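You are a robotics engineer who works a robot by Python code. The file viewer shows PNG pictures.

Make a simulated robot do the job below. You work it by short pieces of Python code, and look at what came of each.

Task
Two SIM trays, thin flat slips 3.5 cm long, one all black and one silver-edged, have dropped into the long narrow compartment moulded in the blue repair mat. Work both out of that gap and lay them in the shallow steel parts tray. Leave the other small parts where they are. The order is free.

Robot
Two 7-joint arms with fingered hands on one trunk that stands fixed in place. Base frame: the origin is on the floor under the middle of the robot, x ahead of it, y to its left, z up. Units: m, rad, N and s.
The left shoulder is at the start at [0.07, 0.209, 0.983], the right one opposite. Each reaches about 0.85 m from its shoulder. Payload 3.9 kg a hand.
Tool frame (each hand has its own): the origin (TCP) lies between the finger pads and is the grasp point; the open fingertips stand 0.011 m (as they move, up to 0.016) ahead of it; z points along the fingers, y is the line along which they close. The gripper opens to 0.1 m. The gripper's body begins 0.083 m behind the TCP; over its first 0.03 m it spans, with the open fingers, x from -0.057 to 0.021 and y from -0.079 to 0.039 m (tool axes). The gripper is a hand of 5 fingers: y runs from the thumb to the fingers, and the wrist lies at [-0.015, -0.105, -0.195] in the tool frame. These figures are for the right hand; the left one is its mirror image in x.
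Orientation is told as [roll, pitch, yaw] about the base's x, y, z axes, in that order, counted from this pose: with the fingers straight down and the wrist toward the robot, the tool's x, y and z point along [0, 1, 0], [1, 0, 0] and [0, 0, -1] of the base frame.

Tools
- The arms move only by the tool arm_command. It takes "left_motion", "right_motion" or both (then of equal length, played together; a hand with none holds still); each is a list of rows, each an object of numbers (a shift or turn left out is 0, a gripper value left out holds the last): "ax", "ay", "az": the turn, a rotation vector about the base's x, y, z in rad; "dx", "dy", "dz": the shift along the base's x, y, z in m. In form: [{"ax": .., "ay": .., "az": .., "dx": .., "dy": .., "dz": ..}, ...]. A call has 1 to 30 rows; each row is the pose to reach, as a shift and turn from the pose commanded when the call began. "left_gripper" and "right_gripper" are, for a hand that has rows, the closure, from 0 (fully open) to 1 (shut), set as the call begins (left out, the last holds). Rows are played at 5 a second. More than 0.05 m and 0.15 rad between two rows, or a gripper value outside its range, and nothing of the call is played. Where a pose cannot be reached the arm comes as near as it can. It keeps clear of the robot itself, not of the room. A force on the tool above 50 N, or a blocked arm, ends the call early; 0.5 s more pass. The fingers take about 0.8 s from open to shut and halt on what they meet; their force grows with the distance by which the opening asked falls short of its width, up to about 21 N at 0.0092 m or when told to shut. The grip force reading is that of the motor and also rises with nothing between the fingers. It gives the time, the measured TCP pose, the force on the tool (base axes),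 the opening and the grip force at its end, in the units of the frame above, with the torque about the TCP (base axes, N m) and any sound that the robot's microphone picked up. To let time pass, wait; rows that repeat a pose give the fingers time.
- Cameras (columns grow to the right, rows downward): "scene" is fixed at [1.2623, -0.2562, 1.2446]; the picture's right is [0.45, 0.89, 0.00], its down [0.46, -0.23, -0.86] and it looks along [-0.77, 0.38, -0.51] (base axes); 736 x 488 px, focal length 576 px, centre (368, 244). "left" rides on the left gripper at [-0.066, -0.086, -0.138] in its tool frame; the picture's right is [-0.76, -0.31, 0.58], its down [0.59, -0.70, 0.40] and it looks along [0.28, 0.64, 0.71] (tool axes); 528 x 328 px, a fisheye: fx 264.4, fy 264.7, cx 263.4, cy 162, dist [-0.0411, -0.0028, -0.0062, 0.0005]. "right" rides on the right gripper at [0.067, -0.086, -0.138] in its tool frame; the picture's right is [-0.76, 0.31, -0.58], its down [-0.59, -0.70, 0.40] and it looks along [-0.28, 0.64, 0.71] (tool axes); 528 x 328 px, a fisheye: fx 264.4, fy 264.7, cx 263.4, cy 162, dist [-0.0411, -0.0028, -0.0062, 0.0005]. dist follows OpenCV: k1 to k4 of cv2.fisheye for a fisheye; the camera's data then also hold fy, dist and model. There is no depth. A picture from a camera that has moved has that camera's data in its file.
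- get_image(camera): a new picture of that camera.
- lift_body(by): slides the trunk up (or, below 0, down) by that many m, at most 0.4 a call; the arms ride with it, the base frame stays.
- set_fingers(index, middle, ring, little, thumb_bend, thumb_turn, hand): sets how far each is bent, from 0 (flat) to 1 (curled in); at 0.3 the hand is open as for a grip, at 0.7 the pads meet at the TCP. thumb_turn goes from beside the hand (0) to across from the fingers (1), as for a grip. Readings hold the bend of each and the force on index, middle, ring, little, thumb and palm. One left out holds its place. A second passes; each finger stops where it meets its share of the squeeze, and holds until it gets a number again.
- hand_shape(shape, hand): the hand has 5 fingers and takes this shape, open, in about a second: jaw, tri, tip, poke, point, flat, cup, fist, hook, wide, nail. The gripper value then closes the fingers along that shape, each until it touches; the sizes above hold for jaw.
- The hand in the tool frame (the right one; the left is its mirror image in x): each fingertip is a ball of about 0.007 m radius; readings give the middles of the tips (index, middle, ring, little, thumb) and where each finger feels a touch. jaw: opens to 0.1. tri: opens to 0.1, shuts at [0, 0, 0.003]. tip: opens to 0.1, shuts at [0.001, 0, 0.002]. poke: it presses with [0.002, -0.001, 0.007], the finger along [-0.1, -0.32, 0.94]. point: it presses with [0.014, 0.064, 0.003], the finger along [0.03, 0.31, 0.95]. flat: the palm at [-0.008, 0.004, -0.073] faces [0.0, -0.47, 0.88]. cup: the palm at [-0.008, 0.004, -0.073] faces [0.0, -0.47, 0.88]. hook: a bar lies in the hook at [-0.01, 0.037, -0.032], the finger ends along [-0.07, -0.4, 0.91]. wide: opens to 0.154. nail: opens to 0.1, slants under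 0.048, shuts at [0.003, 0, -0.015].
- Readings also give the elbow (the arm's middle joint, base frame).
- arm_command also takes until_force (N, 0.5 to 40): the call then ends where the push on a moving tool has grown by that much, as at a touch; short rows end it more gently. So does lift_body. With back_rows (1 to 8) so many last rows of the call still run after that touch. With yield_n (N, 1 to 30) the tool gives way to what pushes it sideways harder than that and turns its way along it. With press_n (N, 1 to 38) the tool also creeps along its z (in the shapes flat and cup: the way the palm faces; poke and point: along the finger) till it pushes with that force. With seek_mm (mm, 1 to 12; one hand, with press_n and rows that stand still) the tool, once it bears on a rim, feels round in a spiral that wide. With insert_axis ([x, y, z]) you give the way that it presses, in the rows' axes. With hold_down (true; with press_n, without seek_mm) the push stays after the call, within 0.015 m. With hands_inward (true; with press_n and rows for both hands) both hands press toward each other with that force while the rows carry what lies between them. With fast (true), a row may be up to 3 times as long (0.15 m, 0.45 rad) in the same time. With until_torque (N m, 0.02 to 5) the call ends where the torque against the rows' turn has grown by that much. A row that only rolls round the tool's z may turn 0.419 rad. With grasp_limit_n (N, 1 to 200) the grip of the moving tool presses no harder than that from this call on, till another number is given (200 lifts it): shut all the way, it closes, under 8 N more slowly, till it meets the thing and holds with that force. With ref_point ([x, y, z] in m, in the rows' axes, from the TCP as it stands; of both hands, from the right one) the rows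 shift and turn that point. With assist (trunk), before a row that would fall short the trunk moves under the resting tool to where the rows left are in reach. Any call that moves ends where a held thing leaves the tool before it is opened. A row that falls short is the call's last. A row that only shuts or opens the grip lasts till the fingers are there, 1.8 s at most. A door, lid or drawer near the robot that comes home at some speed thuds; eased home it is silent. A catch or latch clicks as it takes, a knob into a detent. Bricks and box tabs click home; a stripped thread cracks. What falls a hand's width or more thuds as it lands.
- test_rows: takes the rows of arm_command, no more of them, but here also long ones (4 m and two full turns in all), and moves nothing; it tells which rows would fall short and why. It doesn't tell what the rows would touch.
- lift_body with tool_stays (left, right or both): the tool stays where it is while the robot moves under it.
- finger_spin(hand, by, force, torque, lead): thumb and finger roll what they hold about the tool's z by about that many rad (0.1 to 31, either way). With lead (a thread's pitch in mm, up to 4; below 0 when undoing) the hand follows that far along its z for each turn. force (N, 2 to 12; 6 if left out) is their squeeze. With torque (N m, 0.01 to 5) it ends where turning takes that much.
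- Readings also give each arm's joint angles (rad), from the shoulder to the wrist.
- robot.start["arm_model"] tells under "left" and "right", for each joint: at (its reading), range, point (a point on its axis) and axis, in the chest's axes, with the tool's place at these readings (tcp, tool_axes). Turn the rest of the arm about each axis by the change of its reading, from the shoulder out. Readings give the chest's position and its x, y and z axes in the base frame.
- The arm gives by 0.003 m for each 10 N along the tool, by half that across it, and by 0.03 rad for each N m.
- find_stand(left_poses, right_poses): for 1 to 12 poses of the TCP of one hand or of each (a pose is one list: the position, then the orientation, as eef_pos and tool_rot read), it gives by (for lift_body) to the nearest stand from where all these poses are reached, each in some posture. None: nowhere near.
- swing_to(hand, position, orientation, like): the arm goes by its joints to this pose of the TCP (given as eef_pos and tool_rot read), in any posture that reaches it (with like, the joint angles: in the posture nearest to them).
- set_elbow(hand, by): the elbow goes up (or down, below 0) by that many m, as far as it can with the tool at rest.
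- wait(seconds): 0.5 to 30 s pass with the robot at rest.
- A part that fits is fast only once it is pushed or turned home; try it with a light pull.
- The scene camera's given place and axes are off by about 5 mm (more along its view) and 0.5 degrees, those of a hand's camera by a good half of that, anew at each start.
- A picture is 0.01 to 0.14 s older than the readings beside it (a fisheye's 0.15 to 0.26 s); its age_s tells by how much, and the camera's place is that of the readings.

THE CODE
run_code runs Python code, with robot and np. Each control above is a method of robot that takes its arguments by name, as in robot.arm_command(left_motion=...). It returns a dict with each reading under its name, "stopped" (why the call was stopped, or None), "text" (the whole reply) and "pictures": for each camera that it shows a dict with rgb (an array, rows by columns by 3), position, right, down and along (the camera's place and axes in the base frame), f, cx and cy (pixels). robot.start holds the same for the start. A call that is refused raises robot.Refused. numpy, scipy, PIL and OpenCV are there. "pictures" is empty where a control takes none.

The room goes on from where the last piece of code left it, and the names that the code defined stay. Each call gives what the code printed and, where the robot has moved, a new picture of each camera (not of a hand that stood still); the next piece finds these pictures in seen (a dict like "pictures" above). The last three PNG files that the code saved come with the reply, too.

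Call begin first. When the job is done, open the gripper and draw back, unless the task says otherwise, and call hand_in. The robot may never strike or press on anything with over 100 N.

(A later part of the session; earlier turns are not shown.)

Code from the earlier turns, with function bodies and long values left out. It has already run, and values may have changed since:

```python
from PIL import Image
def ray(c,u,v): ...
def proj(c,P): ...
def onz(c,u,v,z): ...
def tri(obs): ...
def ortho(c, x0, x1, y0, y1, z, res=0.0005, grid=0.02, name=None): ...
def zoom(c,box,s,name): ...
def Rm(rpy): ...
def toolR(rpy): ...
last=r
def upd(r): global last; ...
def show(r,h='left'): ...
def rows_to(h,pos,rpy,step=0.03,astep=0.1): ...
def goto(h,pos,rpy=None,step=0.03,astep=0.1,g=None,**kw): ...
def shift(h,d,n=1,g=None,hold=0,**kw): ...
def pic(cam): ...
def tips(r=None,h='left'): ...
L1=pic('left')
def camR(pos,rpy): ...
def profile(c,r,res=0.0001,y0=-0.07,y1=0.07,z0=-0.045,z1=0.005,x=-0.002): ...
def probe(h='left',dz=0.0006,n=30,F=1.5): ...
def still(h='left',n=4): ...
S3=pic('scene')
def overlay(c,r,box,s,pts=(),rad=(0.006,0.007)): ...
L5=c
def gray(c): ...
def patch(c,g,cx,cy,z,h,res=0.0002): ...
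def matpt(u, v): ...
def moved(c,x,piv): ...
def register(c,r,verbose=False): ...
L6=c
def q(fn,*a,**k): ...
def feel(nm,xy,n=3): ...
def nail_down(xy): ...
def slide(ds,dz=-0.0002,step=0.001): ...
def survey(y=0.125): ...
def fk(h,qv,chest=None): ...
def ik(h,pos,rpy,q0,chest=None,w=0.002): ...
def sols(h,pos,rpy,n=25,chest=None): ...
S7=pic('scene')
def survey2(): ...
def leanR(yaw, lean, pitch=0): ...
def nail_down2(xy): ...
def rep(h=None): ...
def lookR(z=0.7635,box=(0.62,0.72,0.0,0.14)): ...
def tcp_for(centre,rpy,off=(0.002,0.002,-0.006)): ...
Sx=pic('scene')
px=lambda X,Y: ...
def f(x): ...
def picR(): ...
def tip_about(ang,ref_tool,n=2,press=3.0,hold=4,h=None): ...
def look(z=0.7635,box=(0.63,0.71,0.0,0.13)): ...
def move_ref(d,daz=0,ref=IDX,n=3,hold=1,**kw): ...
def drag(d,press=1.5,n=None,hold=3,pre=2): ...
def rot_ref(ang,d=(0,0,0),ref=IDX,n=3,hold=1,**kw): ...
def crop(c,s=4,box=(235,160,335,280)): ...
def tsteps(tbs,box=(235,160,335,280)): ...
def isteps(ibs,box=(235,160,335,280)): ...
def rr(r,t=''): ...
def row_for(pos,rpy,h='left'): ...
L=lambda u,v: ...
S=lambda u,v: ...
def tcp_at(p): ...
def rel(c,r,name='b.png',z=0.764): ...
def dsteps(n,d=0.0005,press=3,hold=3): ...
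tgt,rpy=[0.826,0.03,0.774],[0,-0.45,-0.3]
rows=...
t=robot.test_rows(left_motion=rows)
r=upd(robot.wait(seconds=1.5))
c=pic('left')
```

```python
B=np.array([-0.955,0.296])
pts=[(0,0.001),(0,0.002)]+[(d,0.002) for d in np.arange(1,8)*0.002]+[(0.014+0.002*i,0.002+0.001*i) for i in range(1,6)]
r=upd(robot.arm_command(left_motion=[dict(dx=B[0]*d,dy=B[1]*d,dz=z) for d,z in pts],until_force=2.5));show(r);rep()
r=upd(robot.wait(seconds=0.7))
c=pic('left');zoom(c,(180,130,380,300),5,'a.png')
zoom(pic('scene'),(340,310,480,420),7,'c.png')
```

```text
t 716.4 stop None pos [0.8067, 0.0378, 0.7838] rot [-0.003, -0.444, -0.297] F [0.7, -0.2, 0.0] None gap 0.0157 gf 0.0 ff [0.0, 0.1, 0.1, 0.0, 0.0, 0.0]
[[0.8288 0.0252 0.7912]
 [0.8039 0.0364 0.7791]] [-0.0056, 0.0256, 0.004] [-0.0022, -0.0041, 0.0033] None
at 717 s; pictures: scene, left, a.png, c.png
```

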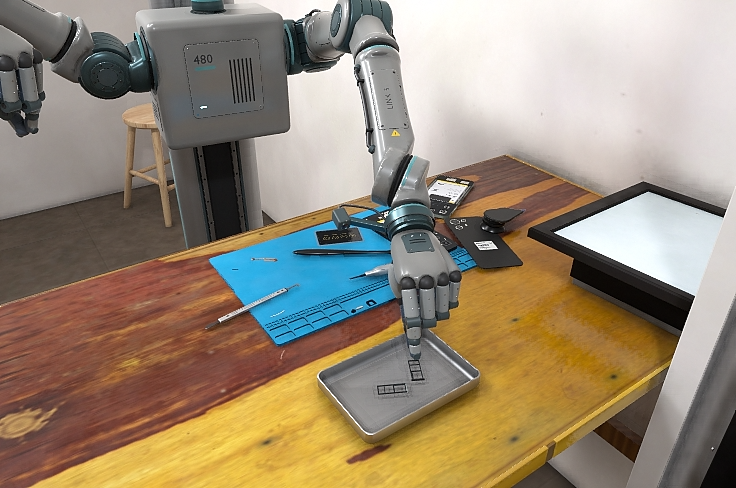

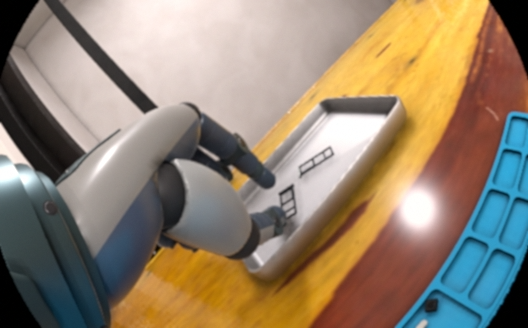

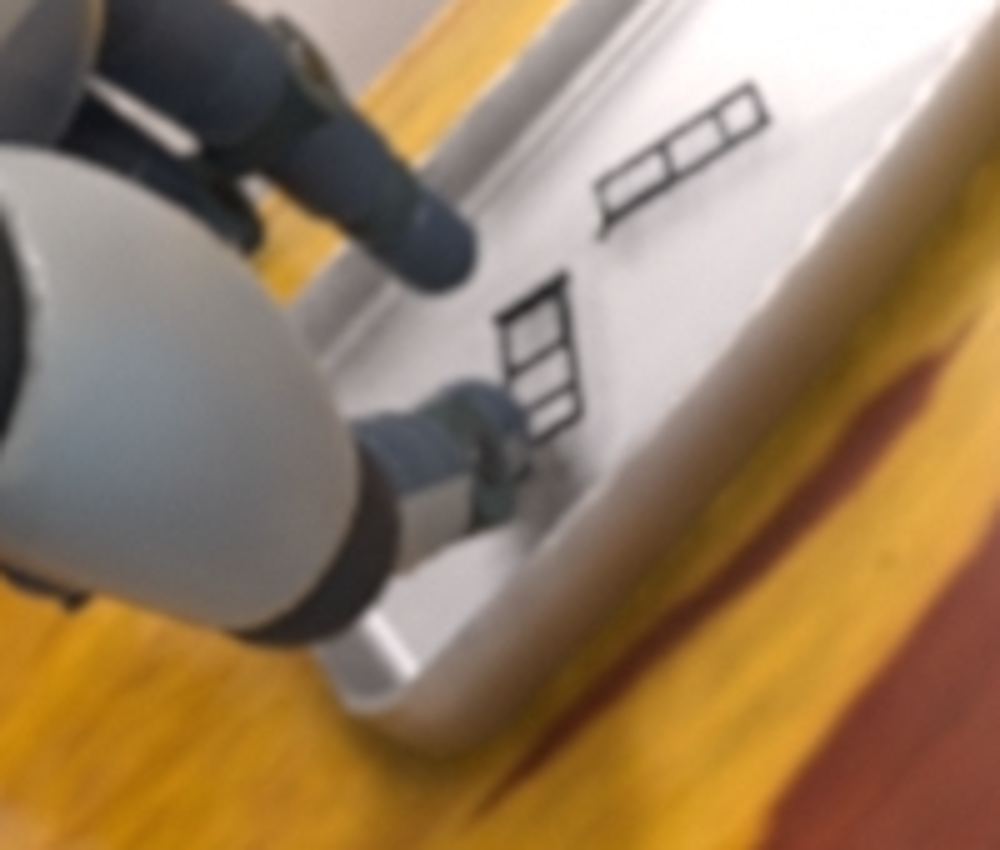

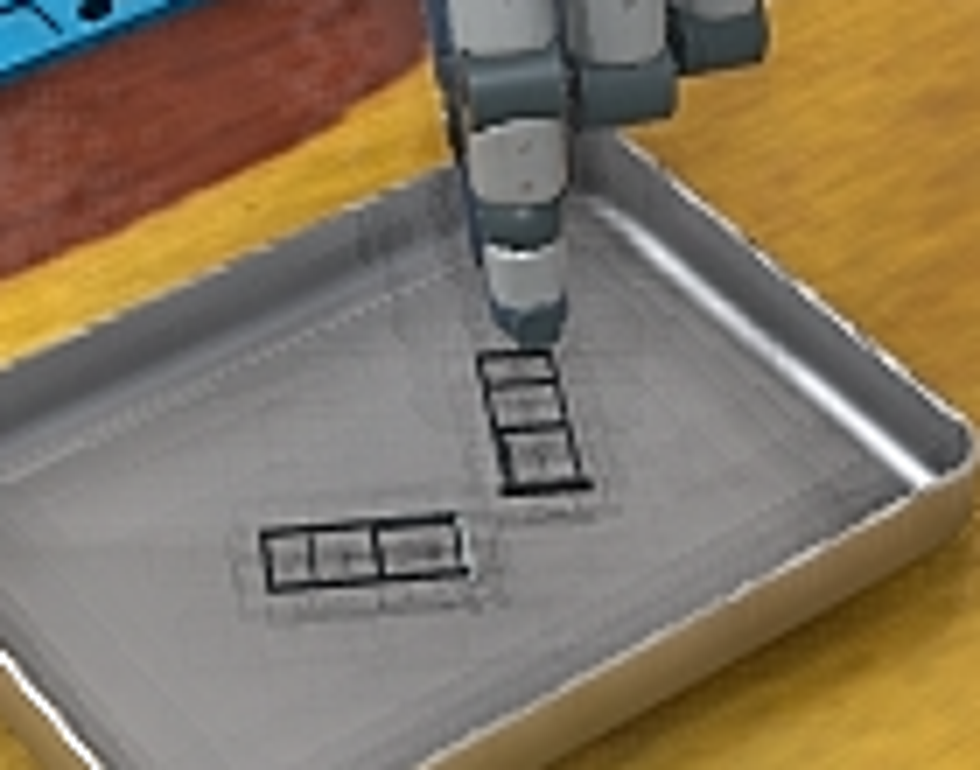

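```python
goto('left',[0.803,0.038,0.835],[0,-0.45,-0.3],step=0.008)
q(robot.wait,seconds=0.5)
cl=pic('left')
goto('left',[0.72,0.07,0.90],[0,-0.25,-0.5],step=0.02,astep=0.06)
goto('left',[0.56,0.22,1.0],[0,0,-0.7],step=0.025,astep=0.06)
r=upd(robot.hand_shape(shape='jaw',hand='left'))
r=upd(robot.hand_shape(shape='jaw',hand='right'))
r=upd(robot.arm_command(left_motion=[{}]*3,right_motion=[{}]*3,left_gripper=0.0,right_gripper=0.0));show(r);show(r,'right')
r=upd(robot.wait(seconds=2))
cs=pic('scene');c0=robot.start['pictures']['scene']
box=(195,165,545,455)
A=Image.fromarray(c0['rgb']).crop(box).resize((1050,870),Image.BICUBIC);Bi=Image.fromarray(cs['rgb']).crop(box).resize((1050,870),Image.BICUBIC)
Image.fromarray(np.hstack([np.array(A),np.array(Bi)])).save('a.png')
o0=ortho(c0,0.60,0.71,-0.01,0.17,0.7675,res=0.0002,grid=0.01);o1=ortho(cs,0.60,0.71,-0.01,0.17,0.7675,res=0.0002,grid=0.01)
Image.fromarray(np.vstack([o0,o1])).save('b.png')
ortho(cl,0.76,0.91,-0.10,0.09,0.7645,res=0.0002,grid=0.02,name='c.png')
```

```text
t 718.9 stop None pos [0.8005, 0.0376, 0.8348] rot [-0.004, -0.451, -0.295] F [-0.5, 0.3, 0.1] None gap 0.0157 gf 0.1 ff [0.0, 0.0, 0.0, 0.1, 0.0, 0.0]
t 721.2 stop None pos [0.7197, 0.0696, 0.9019] rot [0.003, -0.254, -0.505] F [-1.1, -0.5, -0.6] None gap 0.0157 gf 0.2 ff [0.0, 0.0, 0.0, 0.0, 0.0, 0.0]
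t 723.8 stop None pos [0.561, 0.2199, 0.9967] rot [-0.004, 0.002, -0.698] F [0.5, 0.2, -1.1] None gap 0.0157 gf 0.1 ff [0.0, 0.0, 0.0, 0.0, 0.1, 0.0]
t 726.4 stop None pos [0.561, 0.2197, 0.9968] rot [-0.004, 0.002, -0.698] F [-0.1, 0.6, -0.5] [0.41, 0.05, -0.07] gap 0.0997 gf 0.1 ff [0.0, 0.0, 0.0, 0.0, 0.0, 0.0]
t 726.4 stop None pos [0.5205, -0.3209, 1.0187] rot [0.002, 0.0, 0.901] F [0.8, 0.0, -0.2] [-0.01, -0.06, -0.08] gap 0.0998 gf 0.0 ff [0.0, 0.1, 0.0, 0.0, 0.0, 0.0]
at 728 s; pictures: scene, right, left, b.png, c.png
```

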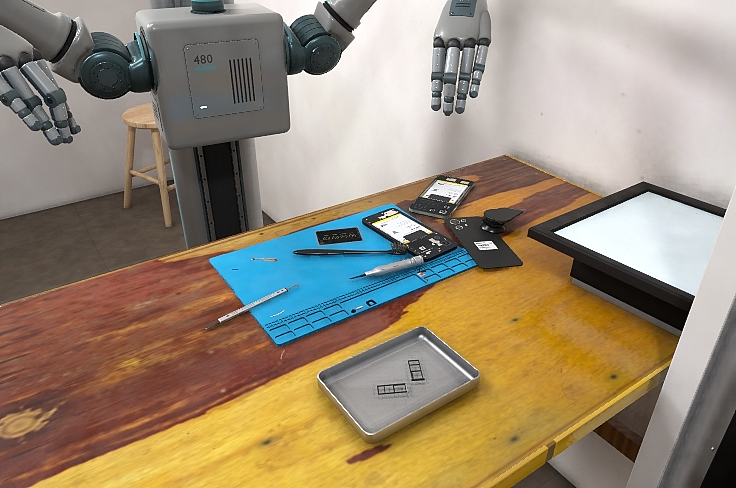

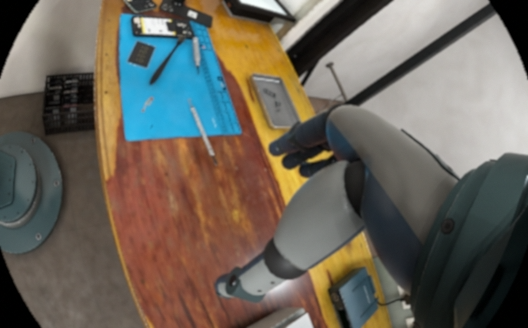

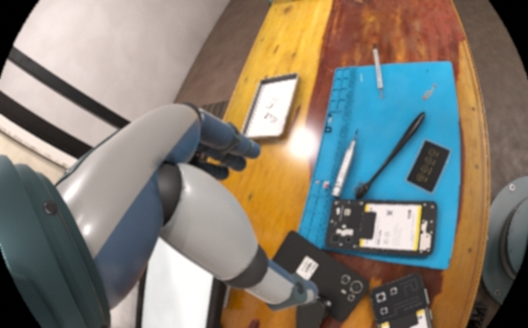

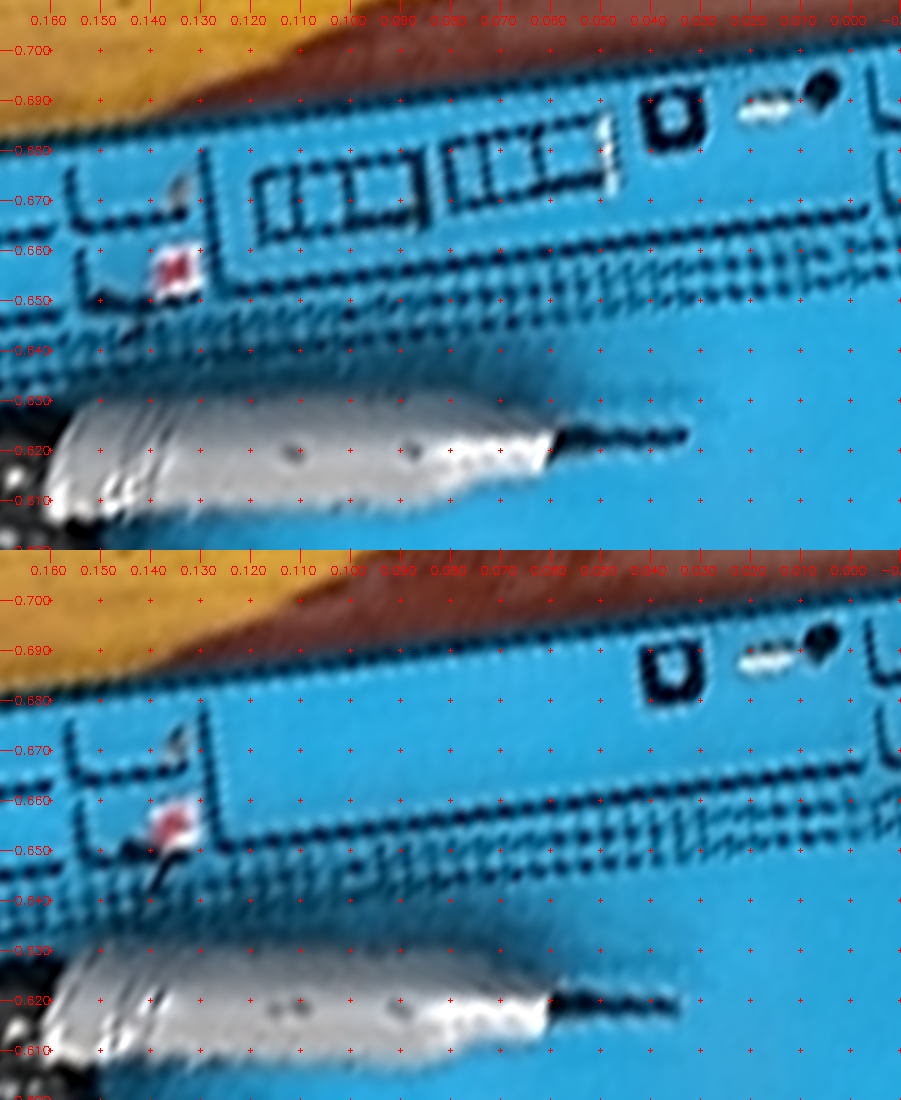

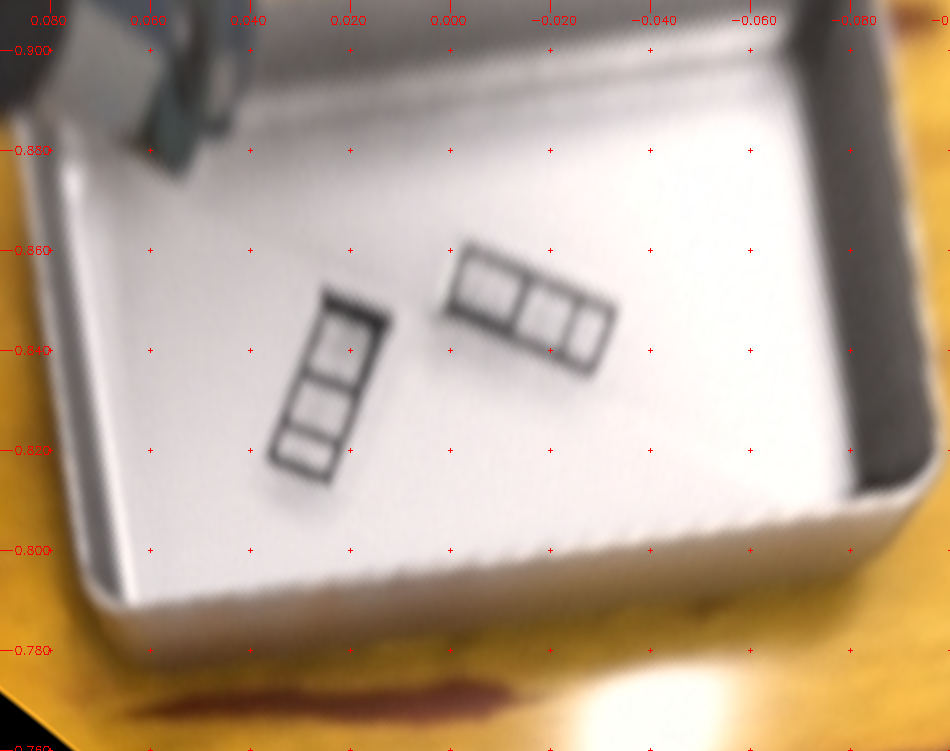

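```python
def cz(c,box,s): return np.array(Image.fromarray(c['rgb']).crop(box).resize(((box[2]-box[0])*s,(box[3]-box[1])*s),Image.LANCZOS))
Image.fromarray(np.hstack([cz(c0,(405,255,440,288),22),cz(cs,(405,255,440,288),22)])).save('b.png')
Image.fromarray(np.hstack([np.array(A),np.array(Bi)])).resize((1800,746)).save('a.png')
# any earlier pictures still held in the session
found=[]
def scan(n,v,dep=0):
    if isinstance(v,dict):
        if 'rgb' in v and 'position' in v: found.append((n,v))
        elif dep<3:
            for k,w in v.items(): scan(f'{n}.{k}',w,dep+1)
    elif isinstance(v,(list,tuple)) and dep<3 and len(v)<40:
        for i,w in enumerate(v): scan(f'{n}[{i}]',w,dep+1)
for n,v in list(globals().items()):
    if not n.startswith('_') and n not in('found',): scan(n,v)
scan('start',robot.start)
P=np.array([0.648,0.143,0.764])
for n,v in found:
    uv=proj(v,P);print(n,v['rgb'].shape,np.round(v['position'],3),np.round(uv),round(float(np.linalg.norm(np.array(v['position'])-P)),3))
```

```text
seen.scene (488, 736, 3) [ 1.262 -0.256  1.245] [423. 272.] 0.876
seen.right (328, 528, 3) [ 0.415 -0.346  1.156] [200.  45.] 0.669
seen.left (328, 528, 3) [0.453 0.224 1.136] [328. 189.] 0.428
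v (328, 528, 3) [0.41  0.18  1.171] [381. 142.] 0.473
Rr (328, 528, 3) [ 0.262 -0.041  1.18 ] [155.  67.] 0.597
L1 (328, 528, 3) [0.596 0.023 0.959] [272. 273.] 0.235
S1 (488, 736, 3) [ 1.262 -0.256  1.245] [423. 272.] 0.876
c (328, 528, 3) [0.655 0.014 0.872] [224. 478.] 0.168
R1 (328, 528, 3) [ 0.489 -0.045  0.996] [ 89. 264.] 0.338
L2 (328, 528, 3) [ 0.593 -0.06   0.947] [199. 292.] 0.278
L3 (328, 528, 3) [ 0.595 -0.059  0.908] [169. 289.] 0.253
S3 (488, 736, 3) [ 1.262 -0.256  1.245] [423. 272.] 0.876
res.strip[1] (328, 528, 3) [ 0.575 -0.063  0.91 ] [166. 272.] 0.262
res.strip[2] (488, 736, 3) [ 1.262 -0.256  1.245] [423. 272.] 0.876
res.mat[1] (328, 528, 3) [ 0.548 -0.079  0.908] [155. 250.] 0.283
res.mat[2] (488, 736, 3) [ 1.262 -0.256  1.245] [423. 272.] 0.876
res.table[1] (328, 528, 3) [ 0.635 -0.058  0.906] [173. 331.] 0.247
res.table[2] (488, 736, 3) [ 1.262 -0.256  1.245] [423. 272.] 0.876
L4 (328, 528, 3) [ 0.602 -0.019  0.968] [244. 291.] 0.264
L5 (328, 528, 3) [ 0.601 -0.016  0.91 ] [199. 278.] 0.221
REF (328, 528, 3) [ 0.601 -0.016  0.91 ] [199. 278.] 0.221
cc (328, 528, 3) [ 0.594 -0.05   0.897] [275. 118.] 0.24
c2 (328, 528, 3) [ 0.608 -0.023  0.905] [189. 276.] 0.222
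L6 (328, 528, 3) [0.599 0.056 0.923] [283. 261.] 0.187
S7 (488, 736, 3) [ 1.262 -0.256  1.245] [423. 272.] 0.876
cR (328, 528, 3) [ 0.597 -0.041  0.894] [273. 120.] 0.232
Sx (488, 736, 3) [ 1.262 -0.256  1.245] [423. 272.] 0.876
cl (328, 528, 3) [0.651 0.015 0.922] [281. 470.] 0.204
cs (488, 736, 3) [ 1.262 -0.256  1.245] [423. 272.] 0.876
c0 (488, 736, 3) [ 1.262 -0.256  1.245] [423. 272.] 0.876
start.pictures.scene (488, 736, 3) [ 1.262 -0.256  1.245] [423. 272.] 0.876
start.pictures.right (328, 528, 3) [ 0.262 -0.041  1.18 ] [155.  67.] 0.597
start.pictures.left (328, 528, 3) [0.41  0.18  1.171] [381. 142.] 0.473
at 728 s; pictures: b.png, a.png
```

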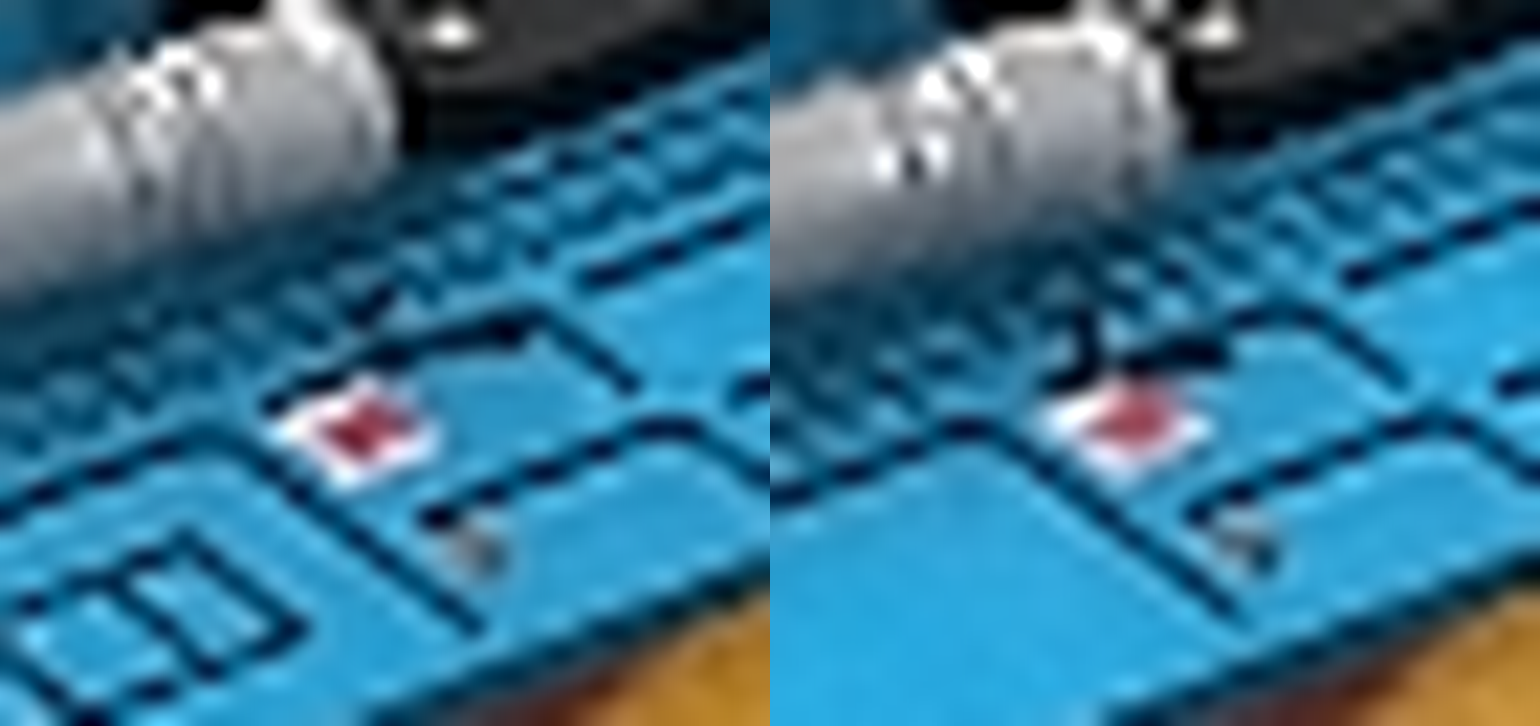

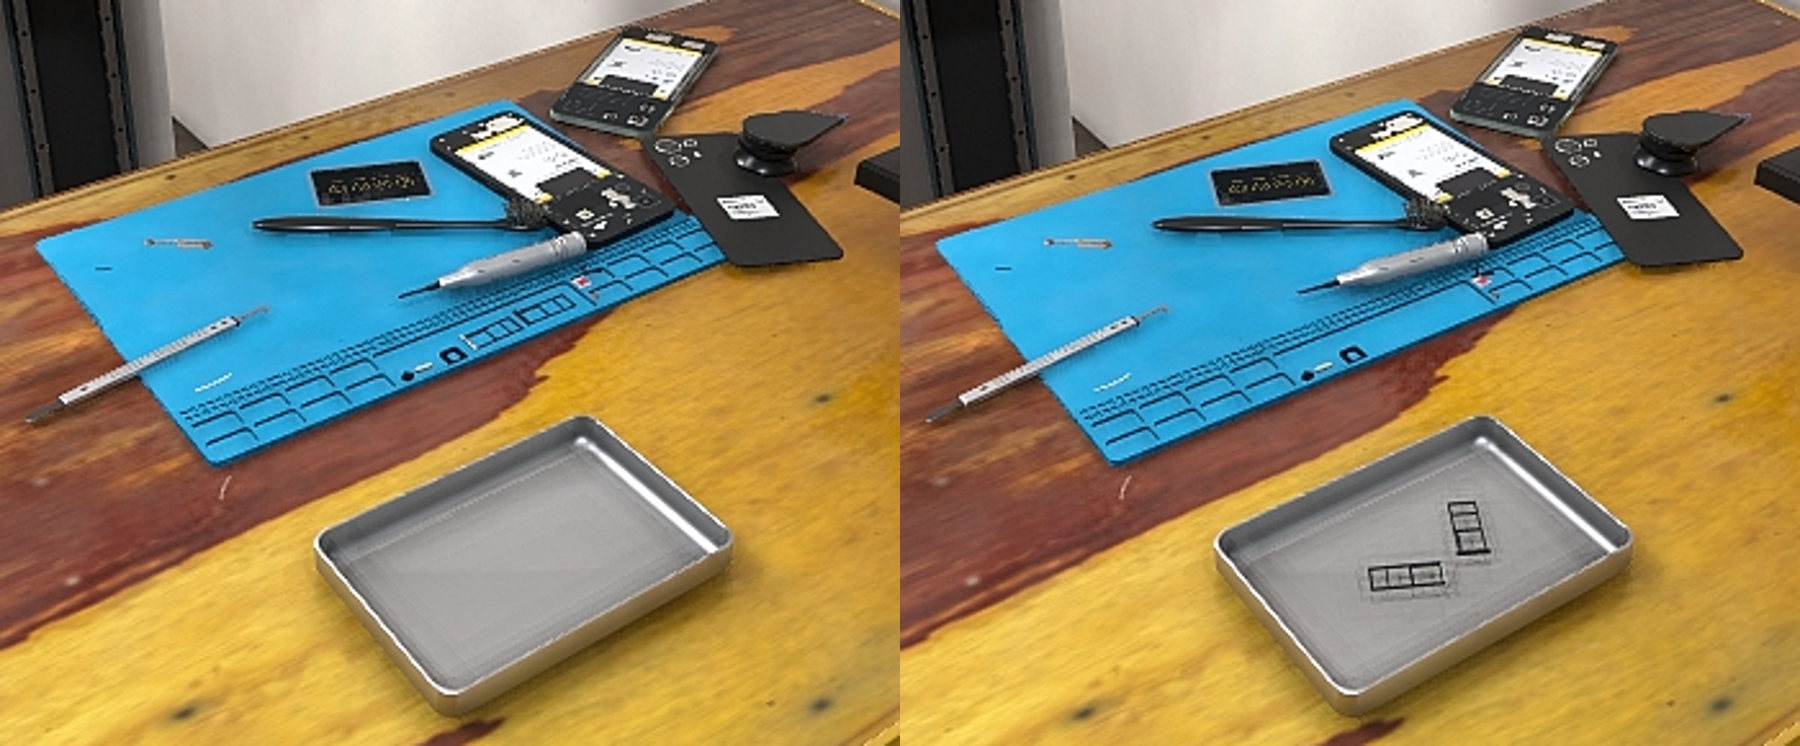

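```python
os_=[ortho(v,0.63,0.68,0.12,0.165,0.7645,res=0.0001,grid=0.01) for v in (L1,L5,L6)]
Image.fromarray(np.hstack(os_)).save('b.png')
os_=[ortho(v,0.63,0.68,0.12,0.165,0.7685,res=0.0001,grid=0.01) for v in (c0,S3,S7,Sx,cs)]
Image.fromarray(np.hstack(os_)).save('c.png')
```

```text
at 728 s; pictures: b.png
```

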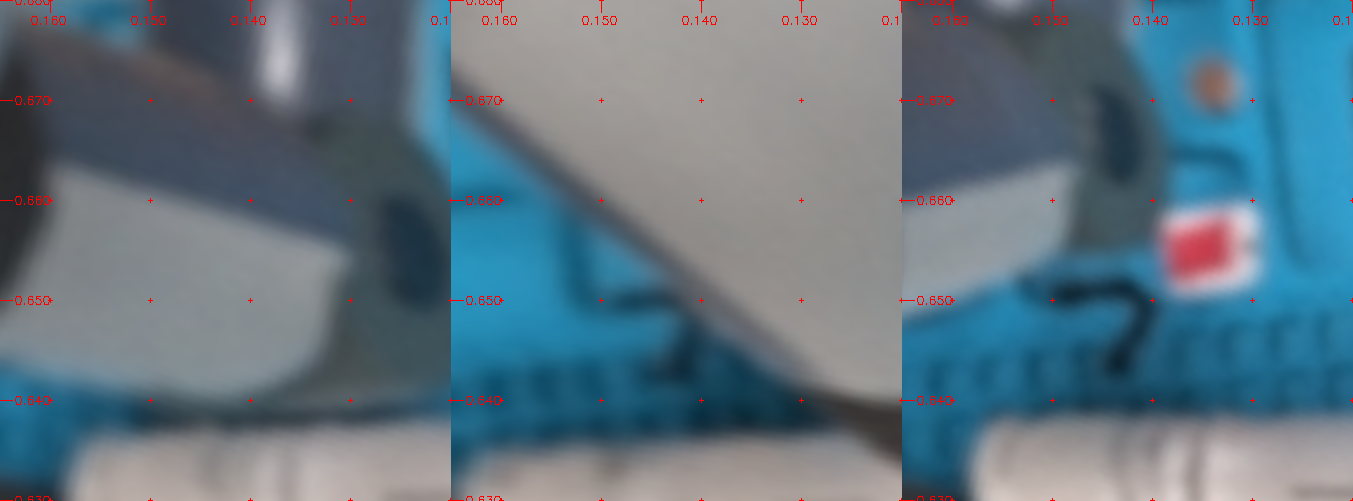

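Request:
hand_in()

```text
Handed in.
```

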